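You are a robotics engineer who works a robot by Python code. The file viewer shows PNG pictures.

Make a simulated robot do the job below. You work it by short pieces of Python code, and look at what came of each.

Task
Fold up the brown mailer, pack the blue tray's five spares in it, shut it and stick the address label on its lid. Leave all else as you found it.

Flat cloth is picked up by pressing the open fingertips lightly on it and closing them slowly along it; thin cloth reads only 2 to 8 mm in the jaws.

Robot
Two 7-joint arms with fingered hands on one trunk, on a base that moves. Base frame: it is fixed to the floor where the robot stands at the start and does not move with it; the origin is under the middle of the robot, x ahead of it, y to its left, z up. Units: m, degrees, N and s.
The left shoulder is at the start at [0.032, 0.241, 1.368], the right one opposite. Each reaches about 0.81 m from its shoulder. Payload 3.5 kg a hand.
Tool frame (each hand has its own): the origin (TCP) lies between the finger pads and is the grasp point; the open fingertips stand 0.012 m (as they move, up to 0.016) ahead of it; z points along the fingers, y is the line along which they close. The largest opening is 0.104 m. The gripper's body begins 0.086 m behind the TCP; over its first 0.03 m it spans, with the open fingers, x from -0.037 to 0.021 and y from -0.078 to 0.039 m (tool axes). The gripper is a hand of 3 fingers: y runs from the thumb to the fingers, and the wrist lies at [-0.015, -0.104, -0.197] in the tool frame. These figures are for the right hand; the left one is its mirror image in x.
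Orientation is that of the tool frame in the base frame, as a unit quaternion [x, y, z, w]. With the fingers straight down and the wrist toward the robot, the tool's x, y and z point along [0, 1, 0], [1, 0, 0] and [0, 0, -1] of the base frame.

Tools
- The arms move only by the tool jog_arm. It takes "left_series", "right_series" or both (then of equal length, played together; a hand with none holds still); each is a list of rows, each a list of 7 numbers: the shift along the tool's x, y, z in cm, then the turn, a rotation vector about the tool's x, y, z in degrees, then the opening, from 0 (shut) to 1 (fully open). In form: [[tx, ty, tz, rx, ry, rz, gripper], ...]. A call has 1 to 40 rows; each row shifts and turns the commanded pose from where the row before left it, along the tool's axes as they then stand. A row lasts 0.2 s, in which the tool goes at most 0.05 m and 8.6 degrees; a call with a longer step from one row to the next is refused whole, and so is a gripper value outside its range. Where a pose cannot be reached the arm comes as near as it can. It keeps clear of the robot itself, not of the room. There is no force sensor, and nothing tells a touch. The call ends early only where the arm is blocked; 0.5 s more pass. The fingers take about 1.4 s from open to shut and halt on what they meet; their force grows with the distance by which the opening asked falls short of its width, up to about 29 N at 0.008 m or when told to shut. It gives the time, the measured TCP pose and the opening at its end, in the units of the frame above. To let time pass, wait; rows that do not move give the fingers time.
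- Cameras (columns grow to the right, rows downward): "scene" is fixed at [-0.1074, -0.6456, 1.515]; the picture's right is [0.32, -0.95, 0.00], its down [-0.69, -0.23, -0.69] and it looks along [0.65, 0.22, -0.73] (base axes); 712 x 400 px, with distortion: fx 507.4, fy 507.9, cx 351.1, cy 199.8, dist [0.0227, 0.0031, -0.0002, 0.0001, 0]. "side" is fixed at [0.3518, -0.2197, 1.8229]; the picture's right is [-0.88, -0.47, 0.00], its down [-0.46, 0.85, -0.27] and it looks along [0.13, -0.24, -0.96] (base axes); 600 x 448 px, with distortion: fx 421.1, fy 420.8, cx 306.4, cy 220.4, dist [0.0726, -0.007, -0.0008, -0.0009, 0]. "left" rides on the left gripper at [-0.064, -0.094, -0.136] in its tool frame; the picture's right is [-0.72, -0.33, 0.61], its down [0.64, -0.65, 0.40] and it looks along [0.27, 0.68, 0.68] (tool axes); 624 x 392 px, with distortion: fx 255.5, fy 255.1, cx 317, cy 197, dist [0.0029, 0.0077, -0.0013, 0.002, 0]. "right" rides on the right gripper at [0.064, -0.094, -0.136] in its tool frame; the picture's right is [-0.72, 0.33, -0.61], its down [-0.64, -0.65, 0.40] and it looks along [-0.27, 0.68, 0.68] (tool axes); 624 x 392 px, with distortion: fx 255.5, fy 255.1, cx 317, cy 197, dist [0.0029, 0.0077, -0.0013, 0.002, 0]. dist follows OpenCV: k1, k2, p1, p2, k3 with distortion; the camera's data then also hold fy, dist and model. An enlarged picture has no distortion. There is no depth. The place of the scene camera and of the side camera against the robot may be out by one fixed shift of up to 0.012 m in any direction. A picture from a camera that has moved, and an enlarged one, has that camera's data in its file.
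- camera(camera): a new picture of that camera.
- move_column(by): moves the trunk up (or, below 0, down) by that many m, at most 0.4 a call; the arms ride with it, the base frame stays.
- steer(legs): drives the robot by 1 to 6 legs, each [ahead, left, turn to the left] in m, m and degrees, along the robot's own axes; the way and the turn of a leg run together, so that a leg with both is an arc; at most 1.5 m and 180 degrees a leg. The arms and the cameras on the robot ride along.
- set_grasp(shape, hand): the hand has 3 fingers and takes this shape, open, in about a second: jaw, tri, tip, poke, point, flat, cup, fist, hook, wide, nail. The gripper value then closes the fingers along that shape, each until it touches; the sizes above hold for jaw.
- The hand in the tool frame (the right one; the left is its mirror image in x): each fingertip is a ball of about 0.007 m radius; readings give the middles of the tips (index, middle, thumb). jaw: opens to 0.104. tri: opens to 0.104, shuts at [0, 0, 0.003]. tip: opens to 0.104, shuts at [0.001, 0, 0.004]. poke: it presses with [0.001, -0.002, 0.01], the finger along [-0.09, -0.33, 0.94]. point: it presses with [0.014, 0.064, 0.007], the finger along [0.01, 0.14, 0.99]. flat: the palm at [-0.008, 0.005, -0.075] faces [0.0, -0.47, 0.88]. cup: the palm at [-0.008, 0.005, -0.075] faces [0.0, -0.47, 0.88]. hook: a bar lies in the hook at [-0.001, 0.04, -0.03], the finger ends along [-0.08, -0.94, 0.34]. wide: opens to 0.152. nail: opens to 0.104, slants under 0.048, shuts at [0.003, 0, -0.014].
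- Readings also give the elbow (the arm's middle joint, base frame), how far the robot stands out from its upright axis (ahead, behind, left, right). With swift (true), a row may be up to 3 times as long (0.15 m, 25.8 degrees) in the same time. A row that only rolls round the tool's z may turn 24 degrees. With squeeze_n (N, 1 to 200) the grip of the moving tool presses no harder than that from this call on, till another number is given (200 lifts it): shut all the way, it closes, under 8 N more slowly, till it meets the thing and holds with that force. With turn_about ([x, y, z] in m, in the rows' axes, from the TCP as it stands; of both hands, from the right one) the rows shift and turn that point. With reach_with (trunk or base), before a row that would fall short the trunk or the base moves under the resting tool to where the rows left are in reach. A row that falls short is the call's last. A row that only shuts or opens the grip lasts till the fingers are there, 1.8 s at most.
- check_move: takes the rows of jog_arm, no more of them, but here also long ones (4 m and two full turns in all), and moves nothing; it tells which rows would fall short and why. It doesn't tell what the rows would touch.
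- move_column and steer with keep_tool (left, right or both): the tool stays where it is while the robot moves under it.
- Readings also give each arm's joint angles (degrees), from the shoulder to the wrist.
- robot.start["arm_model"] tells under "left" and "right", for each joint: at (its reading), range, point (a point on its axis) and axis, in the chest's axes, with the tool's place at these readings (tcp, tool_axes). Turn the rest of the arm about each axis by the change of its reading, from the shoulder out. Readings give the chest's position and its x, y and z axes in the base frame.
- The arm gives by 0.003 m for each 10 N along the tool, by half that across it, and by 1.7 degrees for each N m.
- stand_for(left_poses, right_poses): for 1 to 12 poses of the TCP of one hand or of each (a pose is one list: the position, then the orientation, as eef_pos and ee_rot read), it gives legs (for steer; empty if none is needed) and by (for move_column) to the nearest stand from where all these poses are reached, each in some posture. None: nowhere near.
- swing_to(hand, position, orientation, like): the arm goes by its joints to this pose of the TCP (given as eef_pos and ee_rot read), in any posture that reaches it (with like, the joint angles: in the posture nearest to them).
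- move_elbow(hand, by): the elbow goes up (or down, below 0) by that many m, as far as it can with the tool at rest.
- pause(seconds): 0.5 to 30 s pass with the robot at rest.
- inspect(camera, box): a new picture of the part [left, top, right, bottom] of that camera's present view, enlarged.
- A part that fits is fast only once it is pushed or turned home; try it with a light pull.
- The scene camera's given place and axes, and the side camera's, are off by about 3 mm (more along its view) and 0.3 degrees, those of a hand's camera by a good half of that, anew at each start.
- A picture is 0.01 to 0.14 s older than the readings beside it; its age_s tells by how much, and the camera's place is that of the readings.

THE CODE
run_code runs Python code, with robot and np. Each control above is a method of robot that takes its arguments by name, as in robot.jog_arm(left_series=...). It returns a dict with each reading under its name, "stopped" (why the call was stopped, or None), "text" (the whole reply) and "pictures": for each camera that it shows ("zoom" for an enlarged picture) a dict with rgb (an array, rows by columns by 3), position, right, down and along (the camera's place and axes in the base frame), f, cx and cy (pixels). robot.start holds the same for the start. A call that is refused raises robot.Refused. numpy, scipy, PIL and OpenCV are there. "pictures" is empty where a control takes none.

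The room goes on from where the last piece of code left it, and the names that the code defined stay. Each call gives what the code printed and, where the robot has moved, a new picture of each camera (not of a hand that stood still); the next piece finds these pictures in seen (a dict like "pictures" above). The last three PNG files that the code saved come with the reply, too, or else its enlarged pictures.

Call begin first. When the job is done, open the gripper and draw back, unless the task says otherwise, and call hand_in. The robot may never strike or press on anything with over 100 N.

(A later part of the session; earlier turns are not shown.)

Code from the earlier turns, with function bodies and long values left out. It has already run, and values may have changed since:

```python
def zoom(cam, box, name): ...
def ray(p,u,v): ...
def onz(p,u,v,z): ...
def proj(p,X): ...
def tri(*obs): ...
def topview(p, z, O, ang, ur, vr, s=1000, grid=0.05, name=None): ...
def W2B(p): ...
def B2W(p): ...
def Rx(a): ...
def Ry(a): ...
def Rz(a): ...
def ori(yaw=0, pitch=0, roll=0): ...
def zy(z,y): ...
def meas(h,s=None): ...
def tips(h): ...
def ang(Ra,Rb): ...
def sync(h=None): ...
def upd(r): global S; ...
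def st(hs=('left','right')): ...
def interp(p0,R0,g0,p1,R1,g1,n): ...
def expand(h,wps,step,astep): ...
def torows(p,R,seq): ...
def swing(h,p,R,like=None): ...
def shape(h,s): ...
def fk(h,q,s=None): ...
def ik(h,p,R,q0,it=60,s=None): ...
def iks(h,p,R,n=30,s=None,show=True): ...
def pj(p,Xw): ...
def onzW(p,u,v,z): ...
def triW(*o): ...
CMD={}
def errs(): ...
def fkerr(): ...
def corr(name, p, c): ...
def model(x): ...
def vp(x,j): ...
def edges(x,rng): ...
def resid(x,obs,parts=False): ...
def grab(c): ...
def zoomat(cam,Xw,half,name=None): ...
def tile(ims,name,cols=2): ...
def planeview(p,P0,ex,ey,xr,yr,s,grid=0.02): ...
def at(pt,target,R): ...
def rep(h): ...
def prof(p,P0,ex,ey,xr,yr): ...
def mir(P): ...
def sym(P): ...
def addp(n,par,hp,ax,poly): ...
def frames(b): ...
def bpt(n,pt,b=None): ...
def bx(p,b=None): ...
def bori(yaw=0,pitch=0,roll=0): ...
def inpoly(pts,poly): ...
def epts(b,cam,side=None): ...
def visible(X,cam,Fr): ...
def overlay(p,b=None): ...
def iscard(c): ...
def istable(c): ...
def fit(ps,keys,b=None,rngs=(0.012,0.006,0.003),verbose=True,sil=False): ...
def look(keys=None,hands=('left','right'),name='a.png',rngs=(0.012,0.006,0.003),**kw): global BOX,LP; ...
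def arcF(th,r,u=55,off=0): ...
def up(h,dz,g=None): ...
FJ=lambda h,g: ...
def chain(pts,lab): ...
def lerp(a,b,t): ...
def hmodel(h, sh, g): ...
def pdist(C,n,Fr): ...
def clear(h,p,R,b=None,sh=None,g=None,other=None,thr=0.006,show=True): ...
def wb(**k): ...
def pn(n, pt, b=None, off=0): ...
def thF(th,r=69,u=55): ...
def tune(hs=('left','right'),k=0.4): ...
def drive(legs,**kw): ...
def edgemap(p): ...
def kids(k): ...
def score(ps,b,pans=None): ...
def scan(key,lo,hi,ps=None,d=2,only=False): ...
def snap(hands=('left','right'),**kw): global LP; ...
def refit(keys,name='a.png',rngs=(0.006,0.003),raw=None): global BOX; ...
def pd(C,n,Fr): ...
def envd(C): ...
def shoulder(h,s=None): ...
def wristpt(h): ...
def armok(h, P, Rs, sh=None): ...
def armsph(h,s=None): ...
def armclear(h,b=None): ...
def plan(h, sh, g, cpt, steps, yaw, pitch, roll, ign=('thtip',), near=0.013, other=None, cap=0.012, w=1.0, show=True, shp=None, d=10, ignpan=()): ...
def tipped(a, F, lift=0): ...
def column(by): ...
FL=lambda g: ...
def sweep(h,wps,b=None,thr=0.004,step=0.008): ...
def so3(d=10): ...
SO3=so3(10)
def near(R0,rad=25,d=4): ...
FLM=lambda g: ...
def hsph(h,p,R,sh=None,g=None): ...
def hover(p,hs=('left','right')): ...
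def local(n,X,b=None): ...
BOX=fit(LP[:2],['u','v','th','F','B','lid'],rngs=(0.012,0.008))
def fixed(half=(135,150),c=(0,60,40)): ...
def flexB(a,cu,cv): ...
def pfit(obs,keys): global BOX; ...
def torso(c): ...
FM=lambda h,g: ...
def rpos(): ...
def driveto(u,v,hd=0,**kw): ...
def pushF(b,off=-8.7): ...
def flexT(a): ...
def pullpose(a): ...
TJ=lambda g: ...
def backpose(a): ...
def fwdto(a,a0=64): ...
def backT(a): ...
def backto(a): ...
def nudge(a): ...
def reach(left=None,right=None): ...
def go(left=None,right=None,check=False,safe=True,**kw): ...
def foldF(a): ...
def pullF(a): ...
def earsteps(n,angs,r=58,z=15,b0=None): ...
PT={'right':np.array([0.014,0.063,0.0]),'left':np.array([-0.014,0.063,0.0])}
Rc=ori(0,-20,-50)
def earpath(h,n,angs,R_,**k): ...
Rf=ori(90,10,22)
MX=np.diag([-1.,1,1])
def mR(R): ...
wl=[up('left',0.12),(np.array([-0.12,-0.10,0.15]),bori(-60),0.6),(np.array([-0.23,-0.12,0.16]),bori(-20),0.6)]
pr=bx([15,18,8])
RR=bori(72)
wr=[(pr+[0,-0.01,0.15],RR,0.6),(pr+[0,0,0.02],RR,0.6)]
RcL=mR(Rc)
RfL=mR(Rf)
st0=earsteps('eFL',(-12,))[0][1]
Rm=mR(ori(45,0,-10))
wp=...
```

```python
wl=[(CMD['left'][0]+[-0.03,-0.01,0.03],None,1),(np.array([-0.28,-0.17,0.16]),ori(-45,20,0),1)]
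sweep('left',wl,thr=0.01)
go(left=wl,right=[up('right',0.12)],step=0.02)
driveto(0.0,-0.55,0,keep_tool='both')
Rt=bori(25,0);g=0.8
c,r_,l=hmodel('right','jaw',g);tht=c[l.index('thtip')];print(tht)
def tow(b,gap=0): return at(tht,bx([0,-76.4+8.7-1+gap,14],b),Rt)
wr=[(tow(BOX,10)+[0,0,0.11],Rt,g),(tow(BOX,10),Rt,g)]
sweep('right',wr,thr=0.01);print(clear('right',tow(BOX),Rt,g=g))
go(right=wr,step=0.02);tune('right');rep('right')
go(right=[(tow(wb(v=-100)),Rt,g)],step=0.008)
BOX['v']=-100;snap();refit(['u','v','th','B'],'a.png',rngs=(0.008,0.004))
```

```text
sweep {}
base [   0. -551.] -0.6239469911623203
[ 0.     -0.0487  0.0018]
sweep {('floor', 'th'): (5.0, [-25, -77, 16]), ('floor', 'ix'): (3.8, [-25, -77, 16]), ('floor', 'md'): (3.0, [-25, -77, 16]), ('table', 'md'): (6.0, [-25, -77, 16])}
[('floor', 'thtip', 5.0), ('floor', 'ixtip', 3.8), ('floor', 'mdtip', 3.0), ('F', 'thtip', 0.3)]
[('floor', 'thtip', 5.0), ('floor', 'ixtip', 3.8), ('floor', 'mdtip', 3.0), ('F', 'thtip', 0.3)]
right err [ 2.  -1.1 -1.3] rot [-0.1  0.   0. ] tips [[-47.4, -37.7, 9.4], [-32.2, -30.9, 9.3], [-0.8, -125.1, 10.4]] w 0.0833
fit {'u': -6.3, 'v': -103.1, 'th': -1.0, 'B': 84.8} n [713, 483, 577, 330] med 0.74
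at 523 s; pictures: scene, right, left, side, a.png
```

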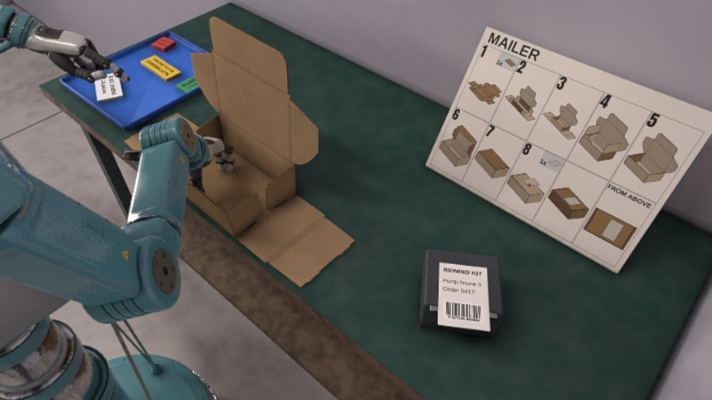

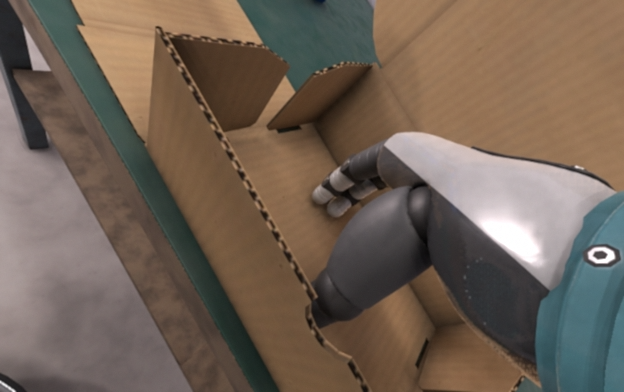

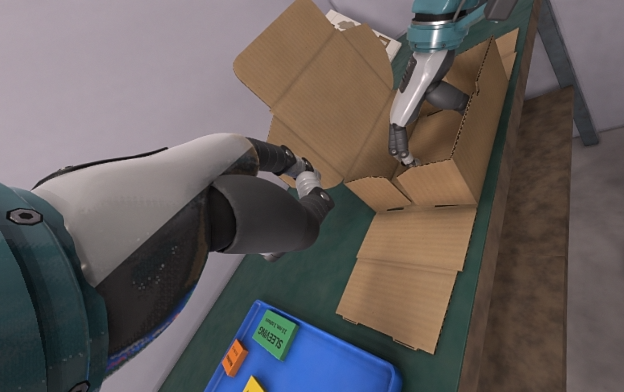

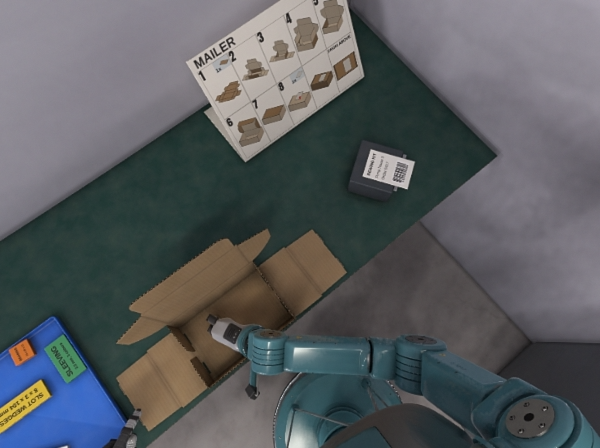

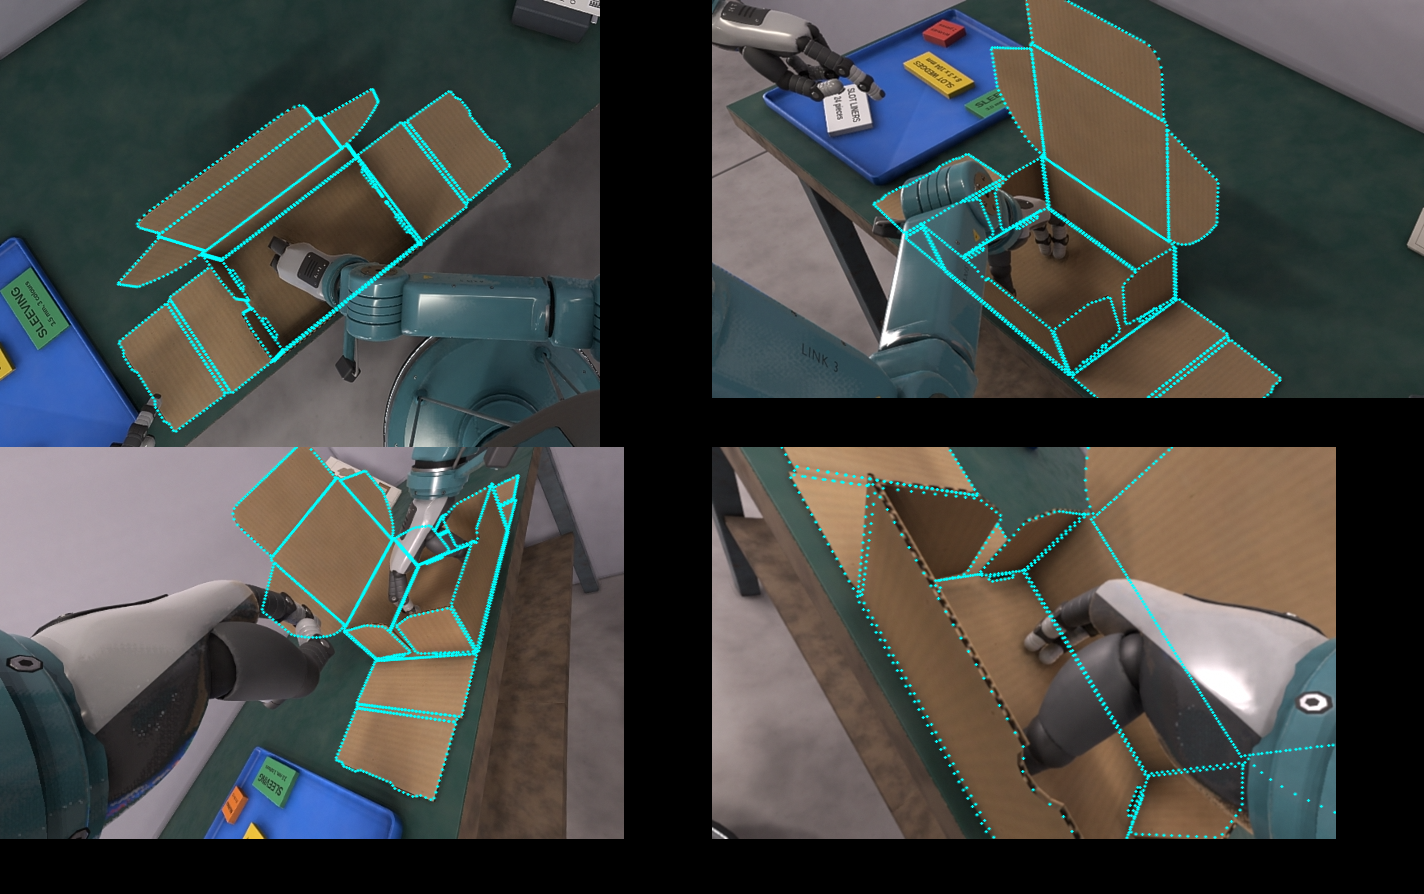

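```python
p0=CMD['right'][0]
go(right=[(p0+[0,0.004,0],Rt,g),(p0+[-0.009,0.004,0],Rt,g),(p0+[-0.009,-0.040,0],Rt,g)],step=0.008)
rep('right')
go(right=[(CMD['right'][0]+[0,0.008,0],Rt,g)],step=0.008)
BOX['v']=-143;snap();refit(['u','v','th','B'],'a.png',rngs=(0.008,0.004));refit(['eFL','eFR','eBL','eBR'],'a.png',rngs=(0.004,))
```

```text
right err [-2.1  0.9  1.4] rot [0. 0. 0.] tips [[-61.9, -122.4, 13.1], [-46.7, -115.6, 13.0], [-15.3, -209.8, 13.9]] w 0.0839
fit {'u': -6.3, 'v': -142.7, 'th': 0.1, 'B': 85.1} n [621, 410, 538, 317] med 0.71
fit {'eFL': 89.4, 'eFR': 91.7, 'eBL': 91.6, 'eBR': 93.8} n [618, 407, 538, 315] med 0.67
at 526 s; pictures: scene, right, side, a.png
```

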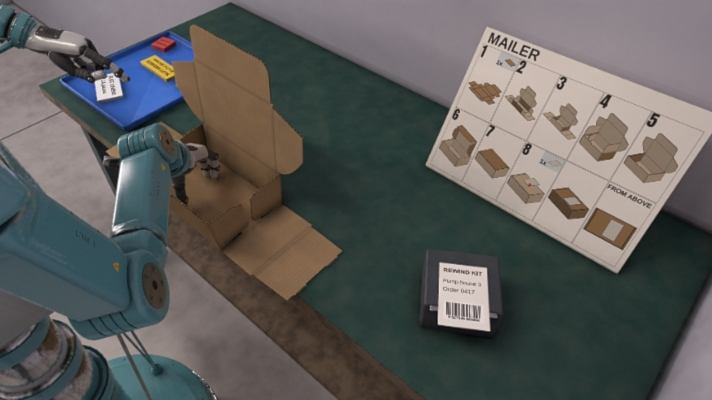

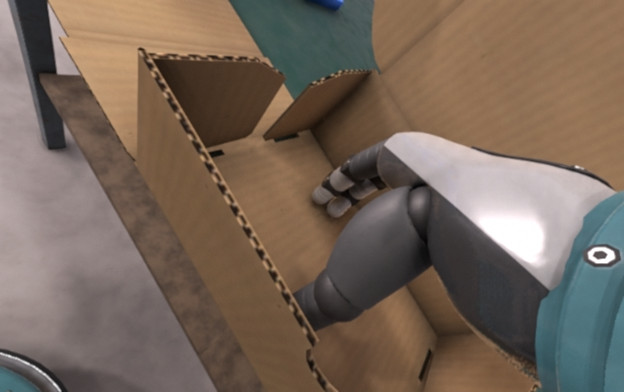

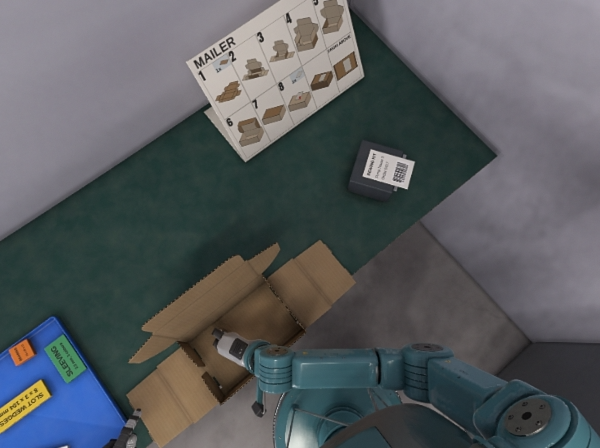

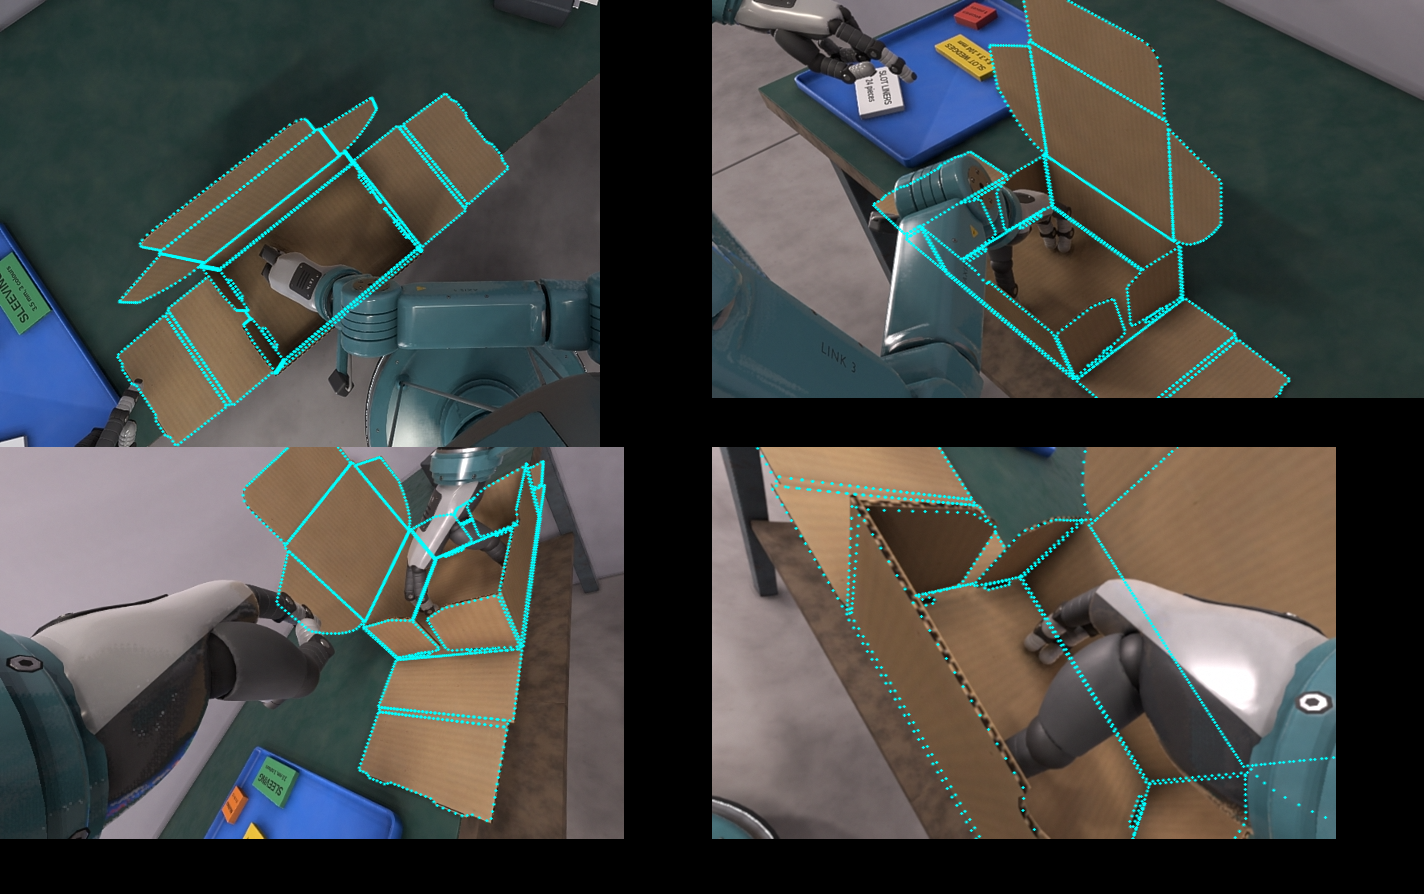

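```python
pr=bx([40,15,8]);RR=bori(72)
print(clear('right',pr,RR,g=0.6,thr=0.015))
C2,r2,_=hsph('right',pr,RR,g=0.6)
def liftsteps(side,angs,r=140,ov=13):
    su=1 if side=='R' else -1;out=[]
    for a in angs:
        b=wb(**{'S'+side:max(a,0)});b2=wb(**{'S'+side:a});out.append((b,pn('I'+side,(su*(120.2+r),-72+ov),b2,-8.7)))
    return out
stp=liftsteps('L',(-4,0,15,30,45,60,75,90))
for dz in (0,-0.15):
    print(dz)
    path=plan('left','point',1,PT['left'],stp,Rs=SO3,other=(C2[::2],r2[::2]),shp=np.array([-0.24,-0.56,0.515+dz]))
```

```text
[('floor', 'thtip', -2.5), ('floor', 'ixtip', -4.0), ('floor', 'mdtip', -4.5), ('table', 'mdtip', -1.5)]
[('floor', 'thtip', -2.5), ('floor', 'ixtip', -4.0), ('floor', 'mdtip', -4.5), ('table', 'mdtip', -1.5)]
0
[ 0.77  0.54  0.33 -0.03  0.55 -0.83] viol 0.0 arm 30 [-265. -202.  -18.] []
[ 0.77  0.54  0.33 -0.03  0.55 -0.83] viol 0.0 arm 30 [-266. -202.   -8.] [('IL', 'ixtip', 0.2)]
[ 0.77  0.54  0.33 -0.03  0.55 -0.83] viol 0.0 arm 30 [-264. -202.   28.] [('IL', 'ixtip', 0.2)]
[ 0.77  0.54  0.33 -0.03  0.55 -0.83] viol 0.0 arm 30 [-252. -202.   63.] [('IL', 'ixtip', 0.2)]
[ 0.77  0.54  0.33 -0.03  0.55 -0.83] viol 0.0 arm 30 [-232. -202.   93.] [('IL', 'ixtip', 0.2)]
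[ 0.77  0.54  0.33 -0.03  0.55 -0.83] viol 0.0 arm 30 [-204. -202.  117.] [('IL', 'ixtip', 0.2)]
[ 0.77  0.54  0.33 -0.03  0.55 -0.83] viol 0.0 arm 30 [-171. -202.  133.] [('IL', 'ixtip', 0.2)]
[ 0.77  0.54  0.33 -0.03  0.55 -0.83] viol 0.0 arm 30 [-135. -202.  140.] [('IL', 'ixtip', 0.2)]
-0.15
[ 0.93  0.04  0.35  0.19  0.77 -0.6 ] viol 0.0 arm 25 [-265. -202.  -18.] []
[ 0.93  0.04  0.35  0.19  0.77 -0.6 ] viol 0.0 arm 25 [-266. -202.   -8.] [('IL', 'ixtip', 0.2)]
[ 0.93  0.04  0.35  0.19  0.77 -0.6 ] viol 0.0 arm 25 [-264. -202.   28.] [('IL', 'ixtip', 0.2)]
[ 0.93  0.04  0.35  0.19  0.77 -0.6 ] viol 0.0 arm 26 [-252. -202.   63.] [('IL', 'ixtip', 0.2)]
[ 0.93  0.04  0.35  0.19  0.77 -0.6 ] viol 0.0 arm 26 [-232. -202.   93.] [('IL', 'ixtip', 0.2)]
[ 0.93  0.04  0.35  0.19  0.77 -0.6 ] viol 0.0 arm 27 [-204. -202.  117.] [('IL', 'ixtip', 0.2)]
[ 0.93  0.04  0.35  0.19  0.77 -0.6 ] viol 0.0 arm 28 [-171. -202.  133.] [('IL', 'ixtip', 0.2)]
[ 0.93  0.04  0.35  0.19  0.77 -0.6 ] viol 0.0 arm 28 [-135. -202.  140.] [('IL', 'ixtip', 0.2)]
at 526 s; pictures: none, as the robot has not moved
```

```python
go(right=[(pr+[0,0,0.035],RR,0.6)],step=0.015,astep=5,check=True)
sweep('right',[(CMD['right'][0]+[0.02,0.015,0.03],None,0.6),(pr+[0,0,0.03],RR,0.6)],thr=0.008)
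go(right=[(CMD['right'][0]+[0.02,0.015,0.03],None,0.6),(pr+[0,0,0.03],RR,0.6)],step=0.015)
driveto(-0.03,-0.62,0,keep_tool='both')
upd(robot.move_column(by=-0.10,keep_tool='both'));sync('left');sync('right')
print(shoulder('left'),shoulder('right'))
Rh_=zy([0.42,0.9,0.0],[-0.9,0.42,0.0])
path=plan('left','point',1,PT['left'],stp,Rs=np.array([Rh_]),other=(C2[::2],r2[::2]))
wp=[(at(PT['left'],[-0.29,-0.26,0.12],Rh_),Rh_,1),(at(PT['left'],[-0.275,-0.25,-0.02],Rh_),Rh_,1)]+[(p,R_,1) for p,R_ in path]
go(left=wp,check=True,step=0.04,astep=8)
```

```text
['every row is in reach']
sweep {}
base [ -33. -619.] -0.5239469911623189
[-0.2693 -0.5574  0.4604] [ 0.2117 -0.5618  0.4604]
[ 0.42  0.91  0.   -0.91  0.42  0.  ] viol 0.0 arm 30 [-265. -202.  -18.] []
[ 0.42  0.91  0.   -0.91  0.42  0.  ] viol 0.0 arm 30 [-266. -202.   -8.] [('IL', 'ixtip', 0.2)]
[ 0.42  0.91  0.   -0.91  0.42  0.  ] viol 0.0 arm 30 [-264. -202.   28.] [('IL', 'ixtip', 0.2)]
[ 0.42  0.91  0.   -0.91  0.42  0.  ] viol 0.0 arm 29 [-252. -202.   63.] [('IL', 'ixtip', 0.2)]
[ 0.42  0.91  0.   -0.91  0.42  0.  ] viol 0.0 arm 29 [-232. -202.   93.] [('IL', 'ixtip', 0.2)]
[ 0.42  0.91  0.   -0.91  0.42  0.  ] viol 0.0 arm 28 [-204. -202.  117.] [('IL', 'ixtip', 0.2)]
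[ 0.42  0.91  0.   -0.91  0.42  0.  ] viol 0.0 arm 26 [-171. -202.  133.] [('IL', 'ixtip', 0.2)]
[ 0.42  0.91  0.   -0.91  0.42  0.  ] viol 0.0 arm 26 [-135. -202.  140.] [('IL', 'ixtip', 0.2)]
['every row is in reach']
at 532 s; pictures: scene, right, side
```

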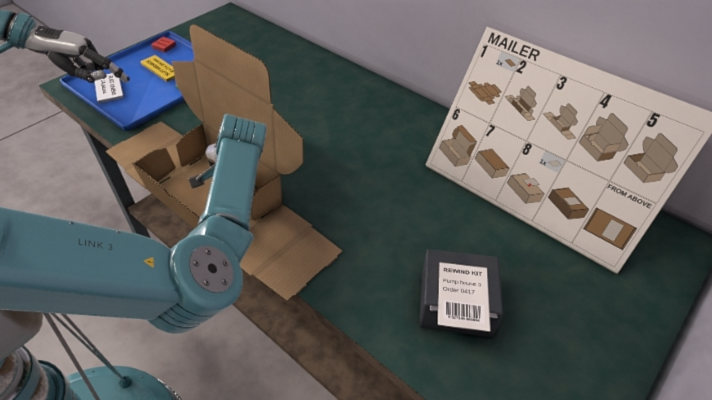

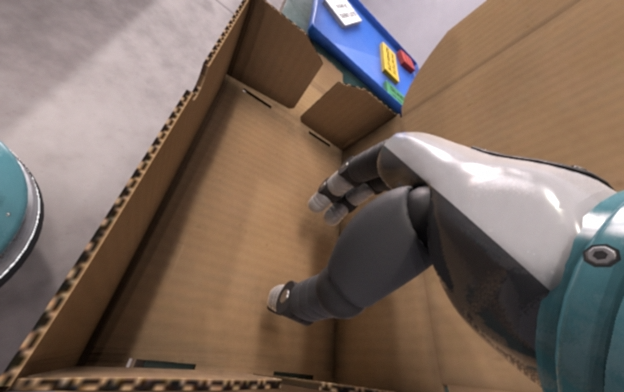

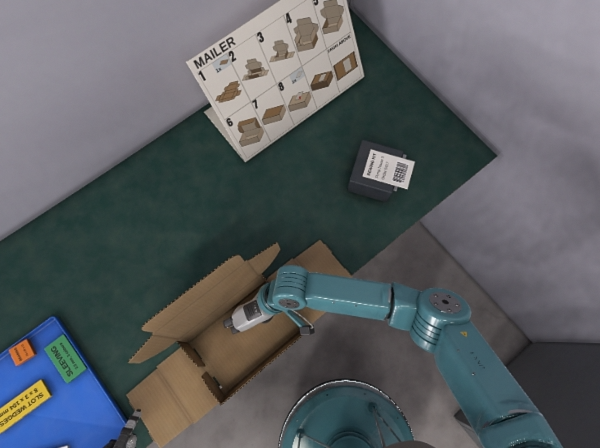

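```python
tune('right');go(right=[(pr+[0,0,0.012],RR,0.6),(pr,RR,0.6)],step=0.01);rep('right')
sweep('left',wp[:3],thr=0.01)
go(left=wp[:2],step=0.025);tune('left');rep('left')
go(left=wp[2:3],step=0.01);rep('left')
def liftpath(h,side,angs,R_,**k): return [(at(PT[h],p,R_),R_,1) for b,p in liftsteps(side,angs,**k)]
go(left=liftpath('left','L',(0,10,20,30),Rh_),step=0.008);rep('left')
BOX['SL']=28;snap();refit(['u','v','th','SL','PL'],'a.png',rngs=(0.008,0.004))
```

```text
right err [-1.5 -0.8  4.8] rot [0.1 0.1 0. ] tips [[-5.3, -122.4, 9.2], [-1.3, -106.1, 10.2], [70.4, -140.5, 9.3]] w 0.0625
sweep {('IL', 'ix'): (9.9, [-208, -229, -32]), ('table', 'ix'): (5.4, [-208, -229, -32])}
left err [ 0.7 -1.7  0.1] rot [ 0.2 -0.1 -0.1] tips [[-274.1, -253.2, -19.2], [-234.9, -334.1, -44.4], [-256.1, -290.9, -15.3]] w 0.0003
left err [-1.6 -1.1  0. ] rot [-0.1  0.2  0. ] tips [[-267.3, -203.9, -17.3], [-228.0, -284.9, -42.1], [-249.2, -241.5, -13.2]] w 0.0003
left err [-1.6  1.   0.2] rot [-0.2  0.1  0.1] tips [[-252.6, -201.9, 62.7], [-214.5, -282.9, 39.2], [-235.8, -239.4, 67.9]] w 0.0003
fit {'u': -6.8, 'v': -142.5, 'th': 0.1, 'SL': 23.2, 'PL': 13.1} n [607, 391, 195, 319] med 0.78
at 544 s; pictures: scene, right, left, side, a.png
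```

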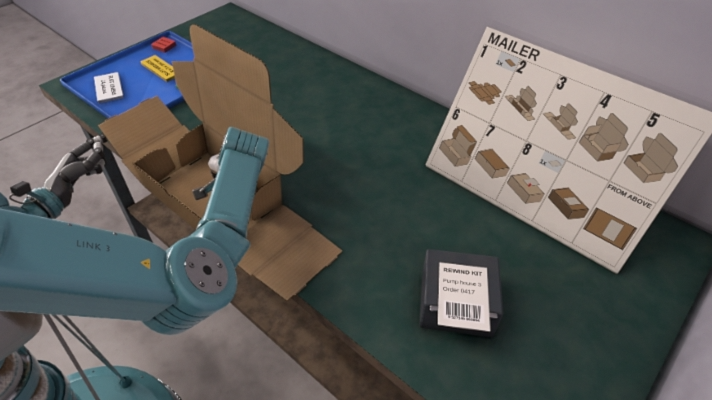

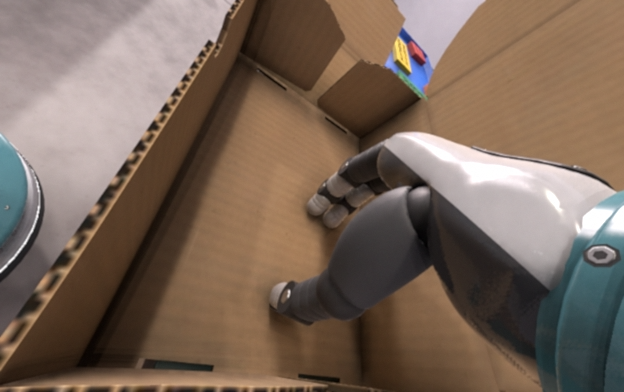

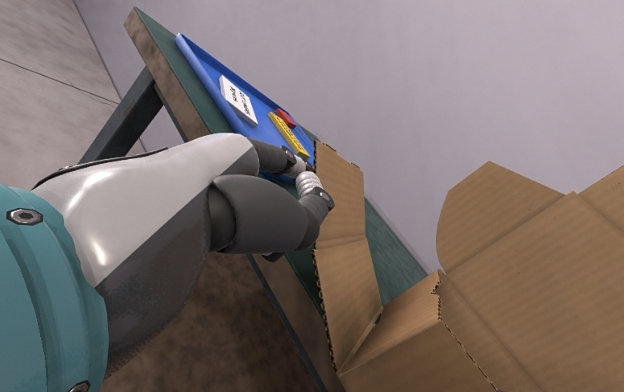

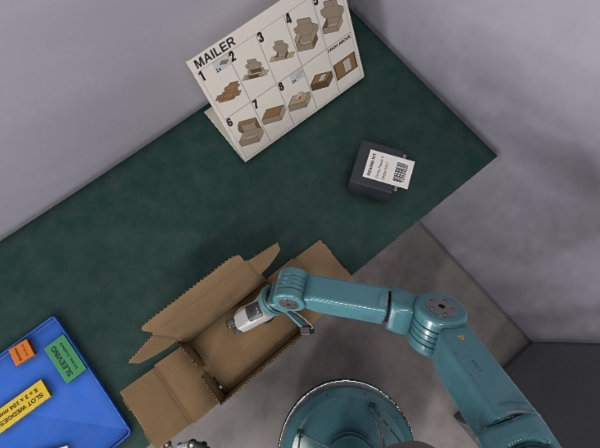

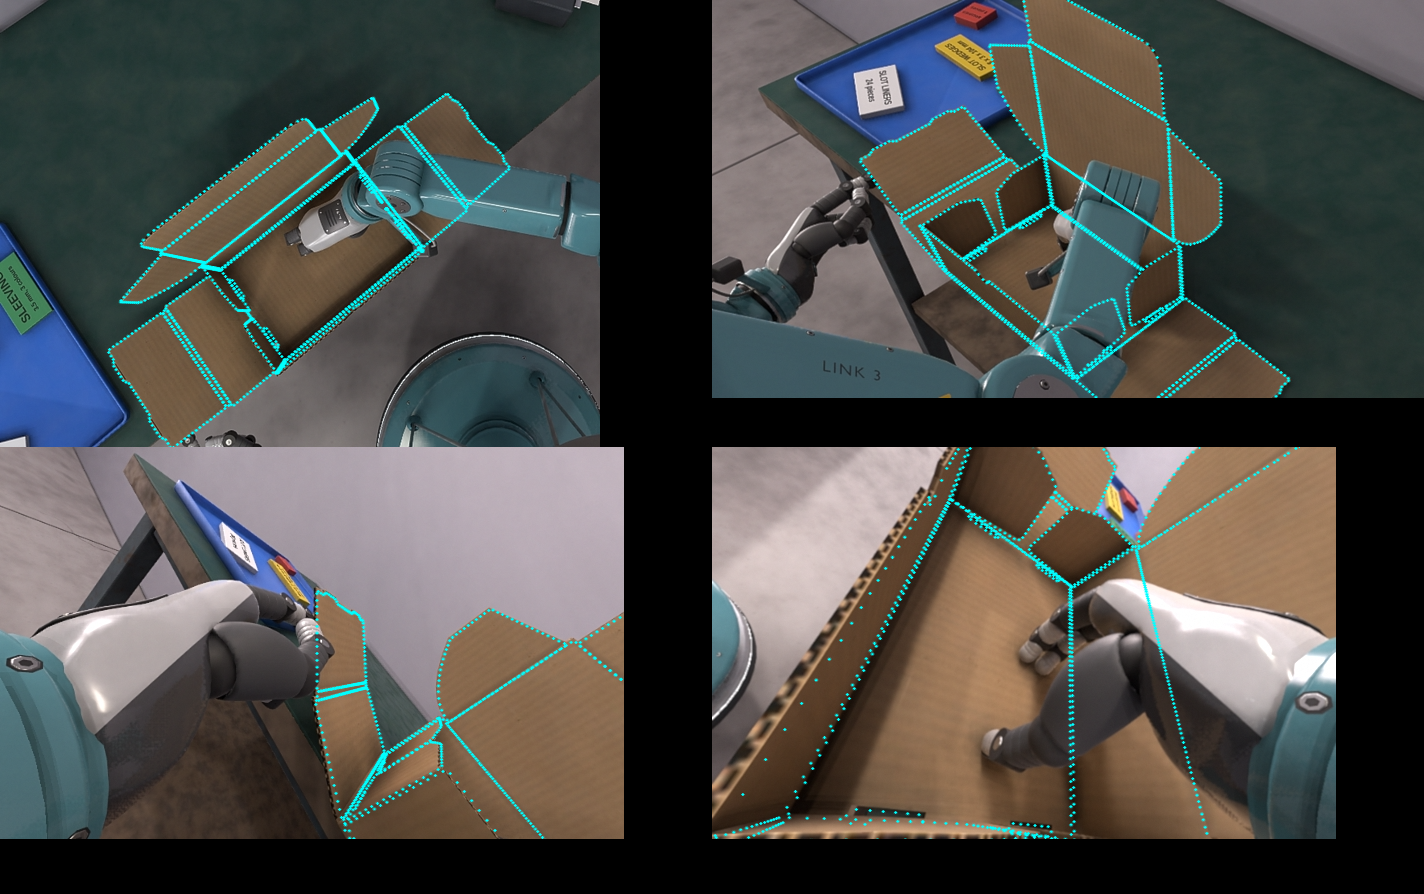

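```python
go(left=liftpath('left','L',(40,50,60,70),Rh_),step=0.008);rep('left')
BOX['SL']=63;snap();refit(['u','v','th','SL','PL'],'a.png',rngs=(0.008,0.004));scan('F',76,90,d=1,only=True);refit(['eFL','eBL','B'],'a.png',rngs=(0.004,))
go(left=liftpath('left','L',(80,90,96),Rh_),step=0.008);rep('left')
BOX['SL']=88;snap();refit(['u','v','th','SL','PL'],'b.png',rngs=(0.008,0.004))
```

```text
left err [-0.8 -0.2  1. ] rot [-0.1  0.2  0.2] tips [[-170.8, -202.0, 135.8], [-131.9, -283.5, 111.0], [-153.2, -240.2, 139.9]] w 0.0958
fit {'u': -6.3, 'v': -142.6, 'th': 0.2, 'SL': 68.8, 'PL': 13.6} n [570, 402, 238, 359] med 0.77
scan F 84.0 peak 7.5 med 6.2
fit {'eFL': 88.0, 'eBL': 91.7, 'B': 85.1} n [578, 396, 243, 357] med 0.80
left err [-1.4  0.2  1. ] rot [-0.2  0.2  0.2] tips [[-109.0, -202.6, 140.7], [-68.5, -283.3, 116.5], [-89.8, -239.9, 145.3]] w 0.0
fit {'u': -6.0, 'v': -142.4, 'th': 0.2, 'SL': 95.7, 'PL': 0.6} n [527, 319, 109, 303] med 0.74
at 550 s; pictures: scene, left, side, a.png, b.png
```

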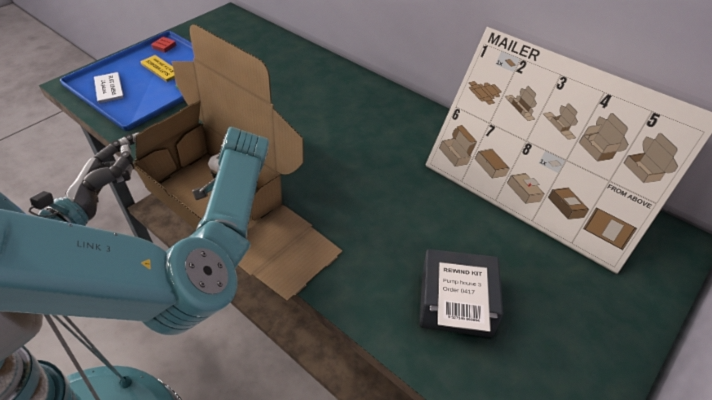

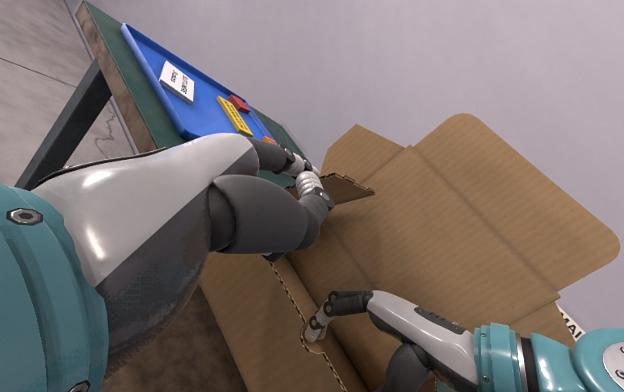

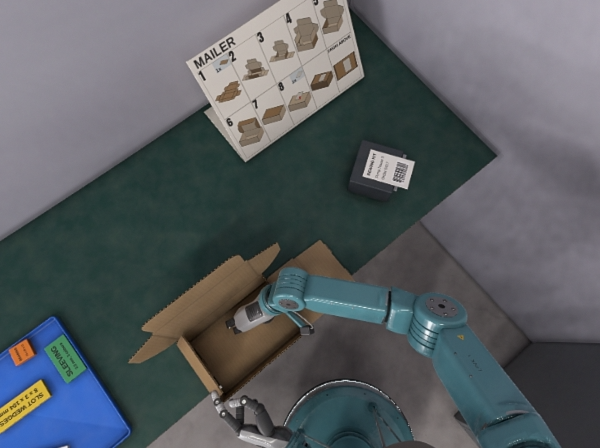

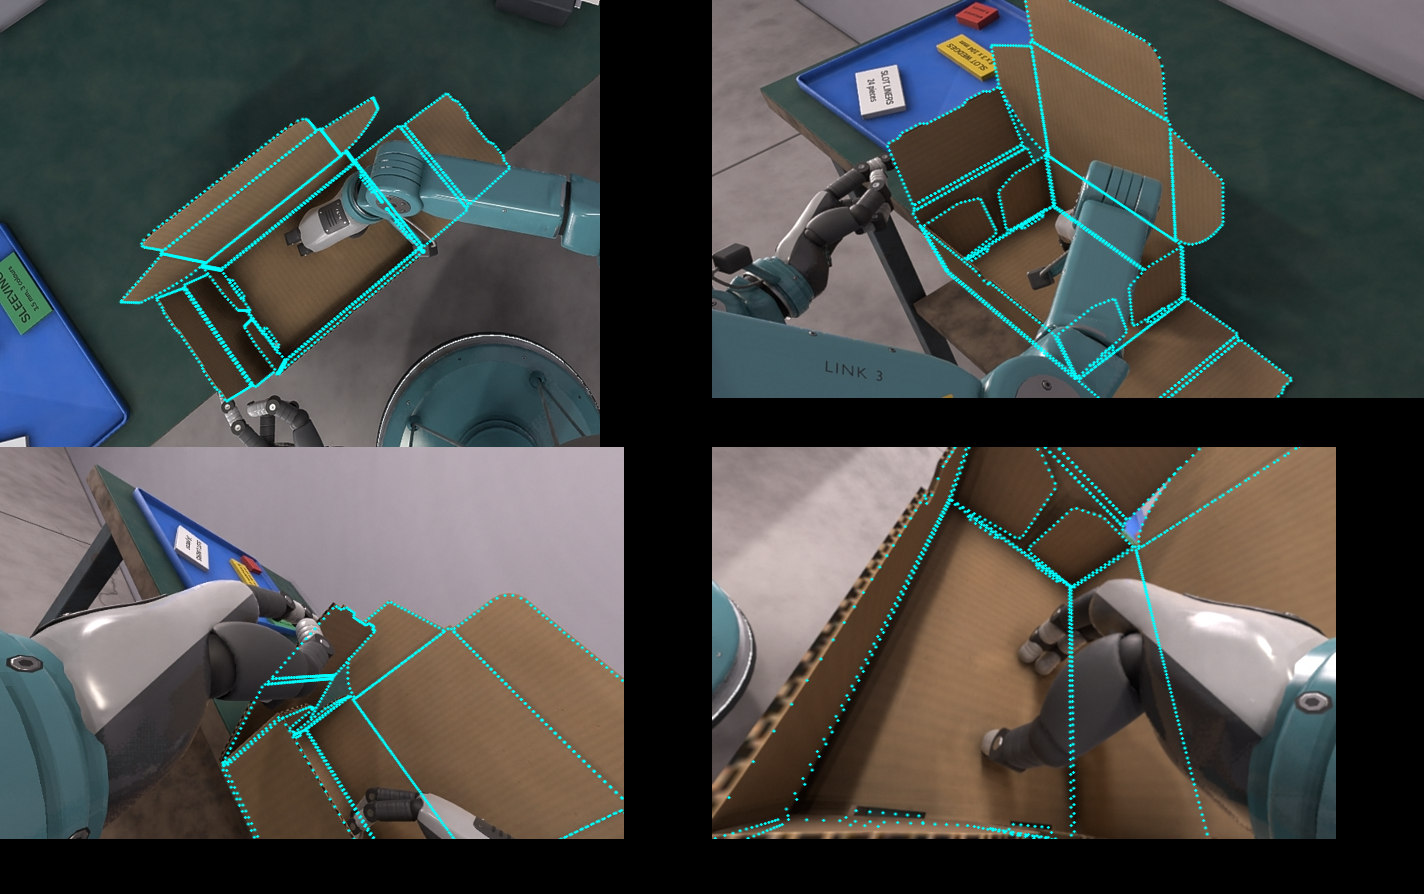

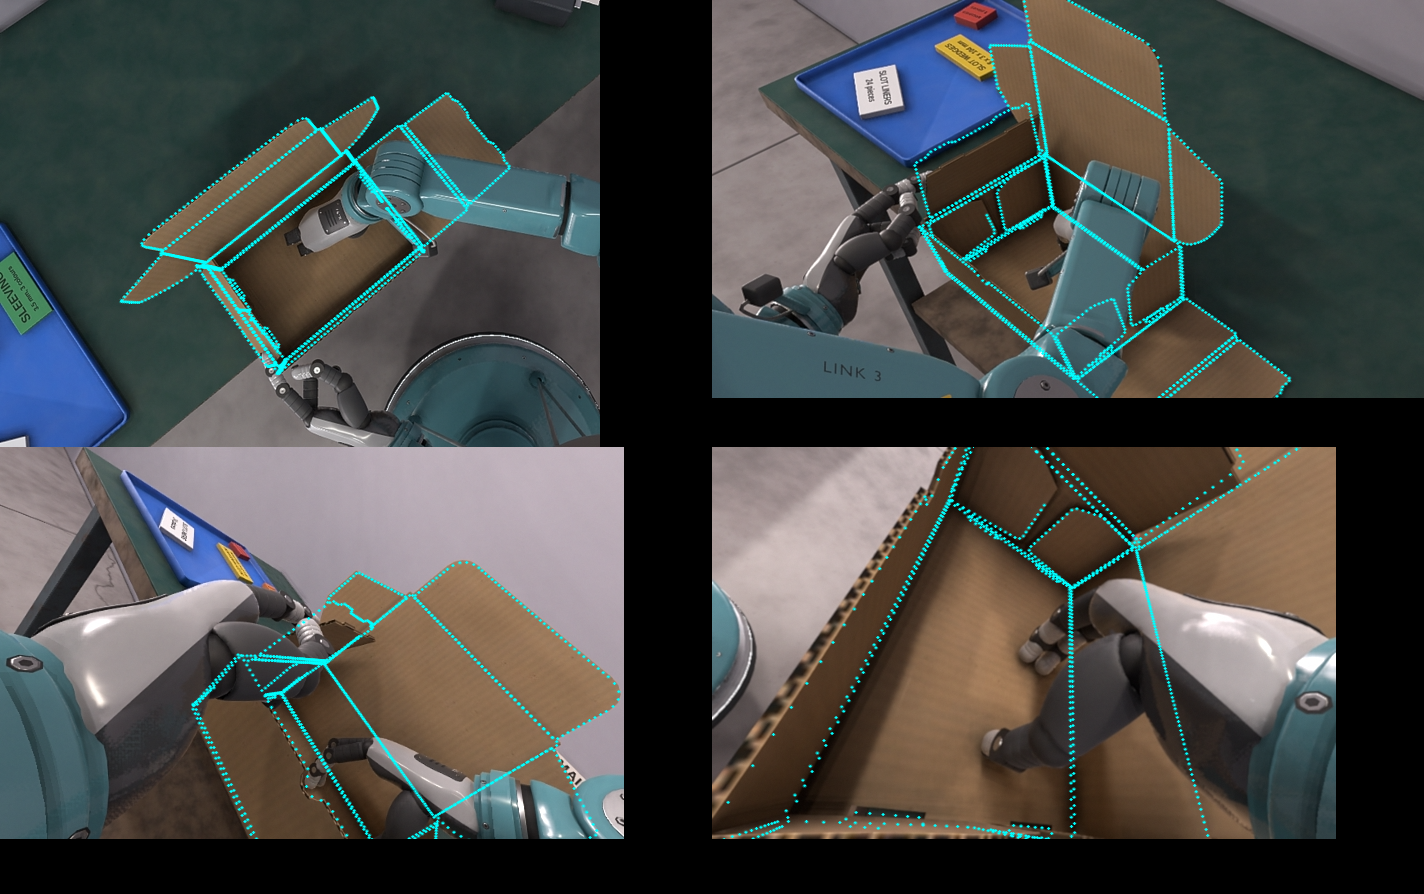

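```python
BOX.update(SL=90.,PL=22.,IL=0.,F=84.)
scan('PL',10,40,d=1)
def rollpt(side,a,r=58,v=-59,fr=0.6,S_=90):
    su=1 if side=='R' else -1
    b=wb(**{'S'+side:S_,'P'+side:a*fr,'I'+side:a*(1-fr)});return b,pn('I'+side,(su*(208+r),v),b,-8.7)
wp=[]
for a in (30,40,50,60,70,76):
    b,p=rollpt('L',a,r=56);wp.append((at(PT['left'],p,Rh_),Rh_,1));print(a,np.round(p*1000),clear('left',wp[-1][0],Rh_,b,thr=0.008,show=False))
go(left=wp,step=0.008);rep('left')
BOX.update(PL=45.,IL=30.)
snap();scan('IL',0,60);refit(['u','v','th','SL','PL','IL'],'a.png',rngs=(0.004,0.003))
z1=zoomat('scene',bx([-115,-60,80]),40);z2=zoomat('left',bx([-115,-75,80]),25);z3=zoomat('right',bx([-115,0,70]),70)
tile([z1,z2,z3],'b.png')
```

```text
scan PL 23.0 peak 10.5 med 5.0
30 [-103. -202.  141.] [('IL', 'ixtip', 0.2)]
40 [ -94. -202.  136.] [('IL', 'ixtip', 0.2)]
50 [ -85. -202.  130.] [('IL', 'ix2', 0.0)]
60 [ -78. -202.  123.] [('IL', 'ix2', -0.4)]
70 [ -72. -202.  114.] [('F', 'md1', 7.7), ('IL', 'ix2', -0.9)]
76 [ -69. -202.  108.] [('F', 'md1', 6.5), ('IL', 'ix2', -1.2)]
left err [-1.1 -0.1  1.6] rot [-0.1  0.2  0.1] tips [[-70.2, -201.7, 110.1], [-31.0, -283.2, 85.7], [-52.2, -239.9, 114.7]] w 0.0
scan IL 28.0 peak 11.8 med 5.6
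fit {'u': -5.9, 'v': -142.3, 'th': 0.2, 'SL': 89.4, 'PL': 73.8, 'IL': -2.9} n [532, 360, 149, 334] med 0.63
at 553 s; pictures: scene, left, side, a.png, b.png
```

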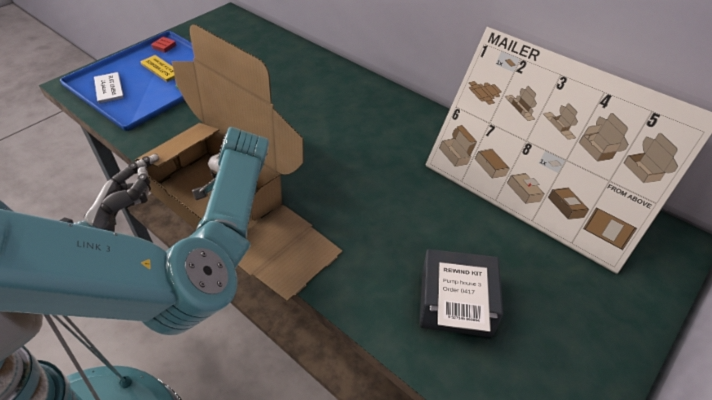

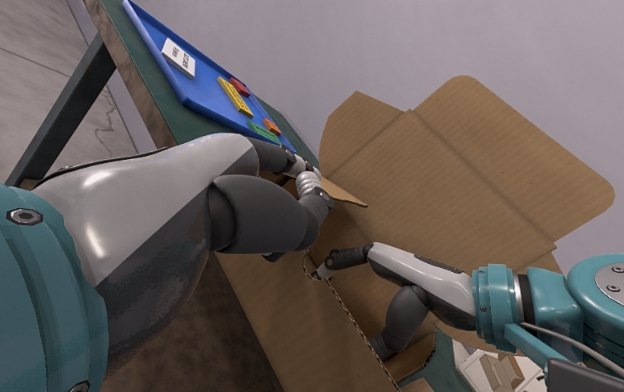

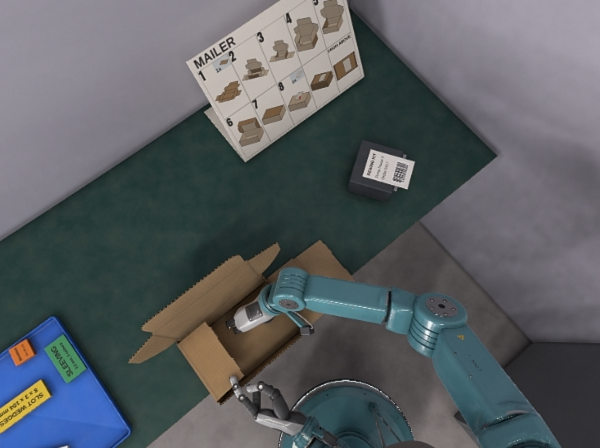

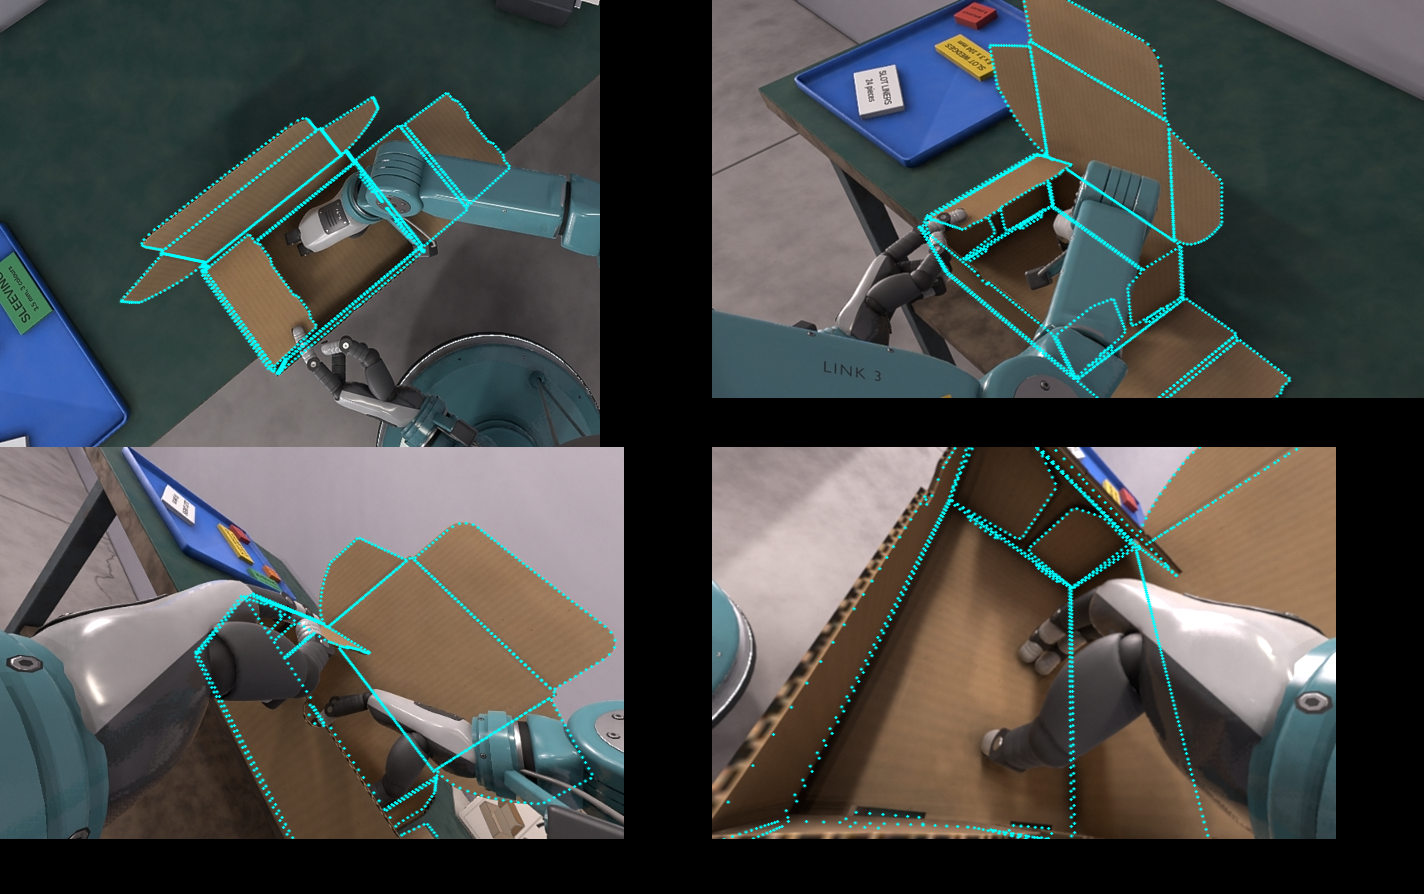

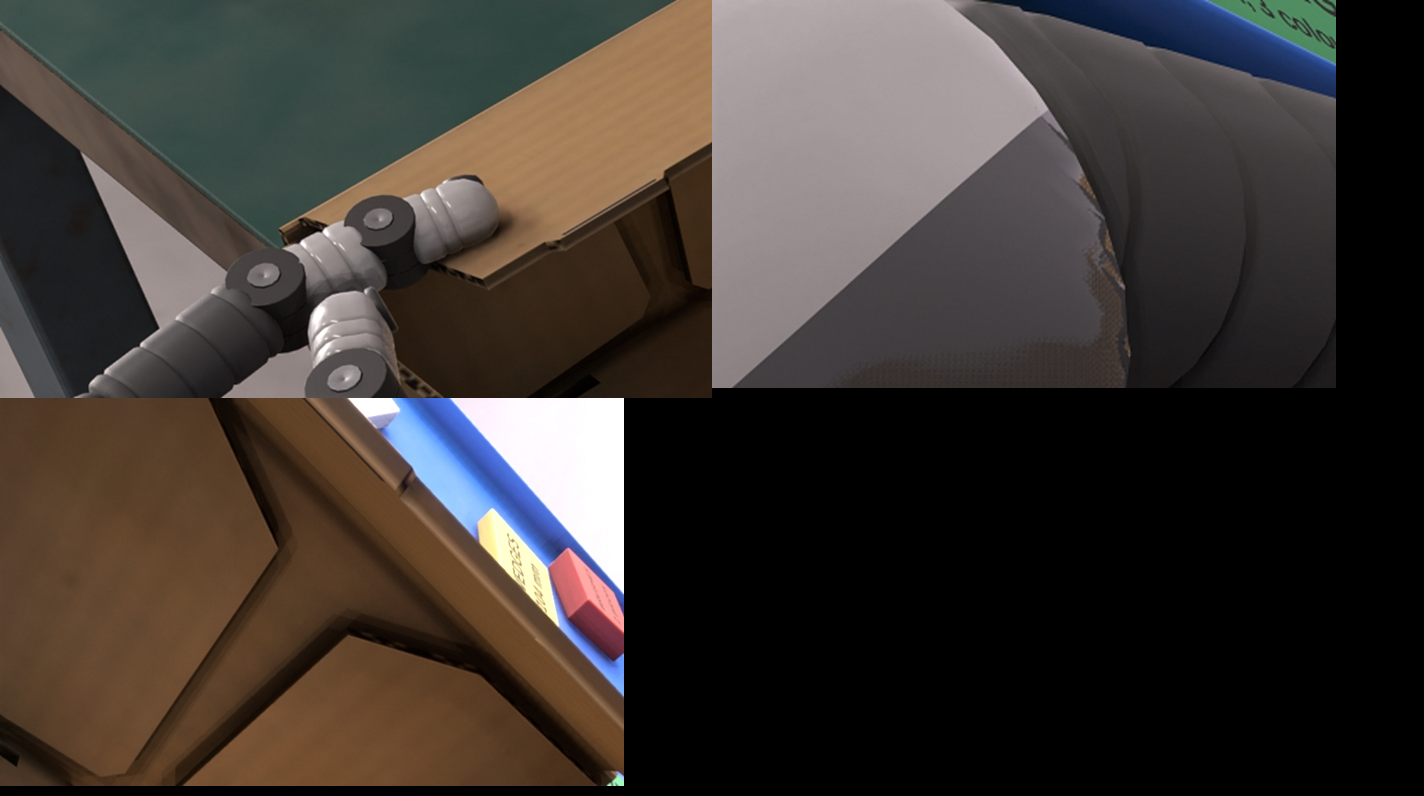

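```python
wp=[]
for S_,a in ((90,60),(88,48),(80,42),(70,38),(60,34),(50,30),(42,22),(38,12)):
    b,p=rollpt('L',a,r=56,fr=1,S_=S_);wp.append((at(PT['left'],p,Rh_),Rh_,1))
go(left=wp,step=0.008)
go(left=[(CMD['left'][0]+[-0.02,-0.04,0.0],None,1)])
BOX.update(SL=50.,PL=30.,IL=0.)
snap();scan('SL',36,70,only=True);scan('PL',0,60);refit(['u','v','th','SL','PL'],'a.png',rngs=(0.006,0.003))
```

```text
scan SL 58.0 peak 3.1 med 2.5
scan PL 40.0 peak 9.7 med 2.5
fit {'u': -6.2, 'v': -142.2, 'th': 0.2, 'SL': 61.1, 'PL': 35.1} n [580, 406, 196, 347] med 0.65
at 559 s; pictures: scene, left, side, a.png
```

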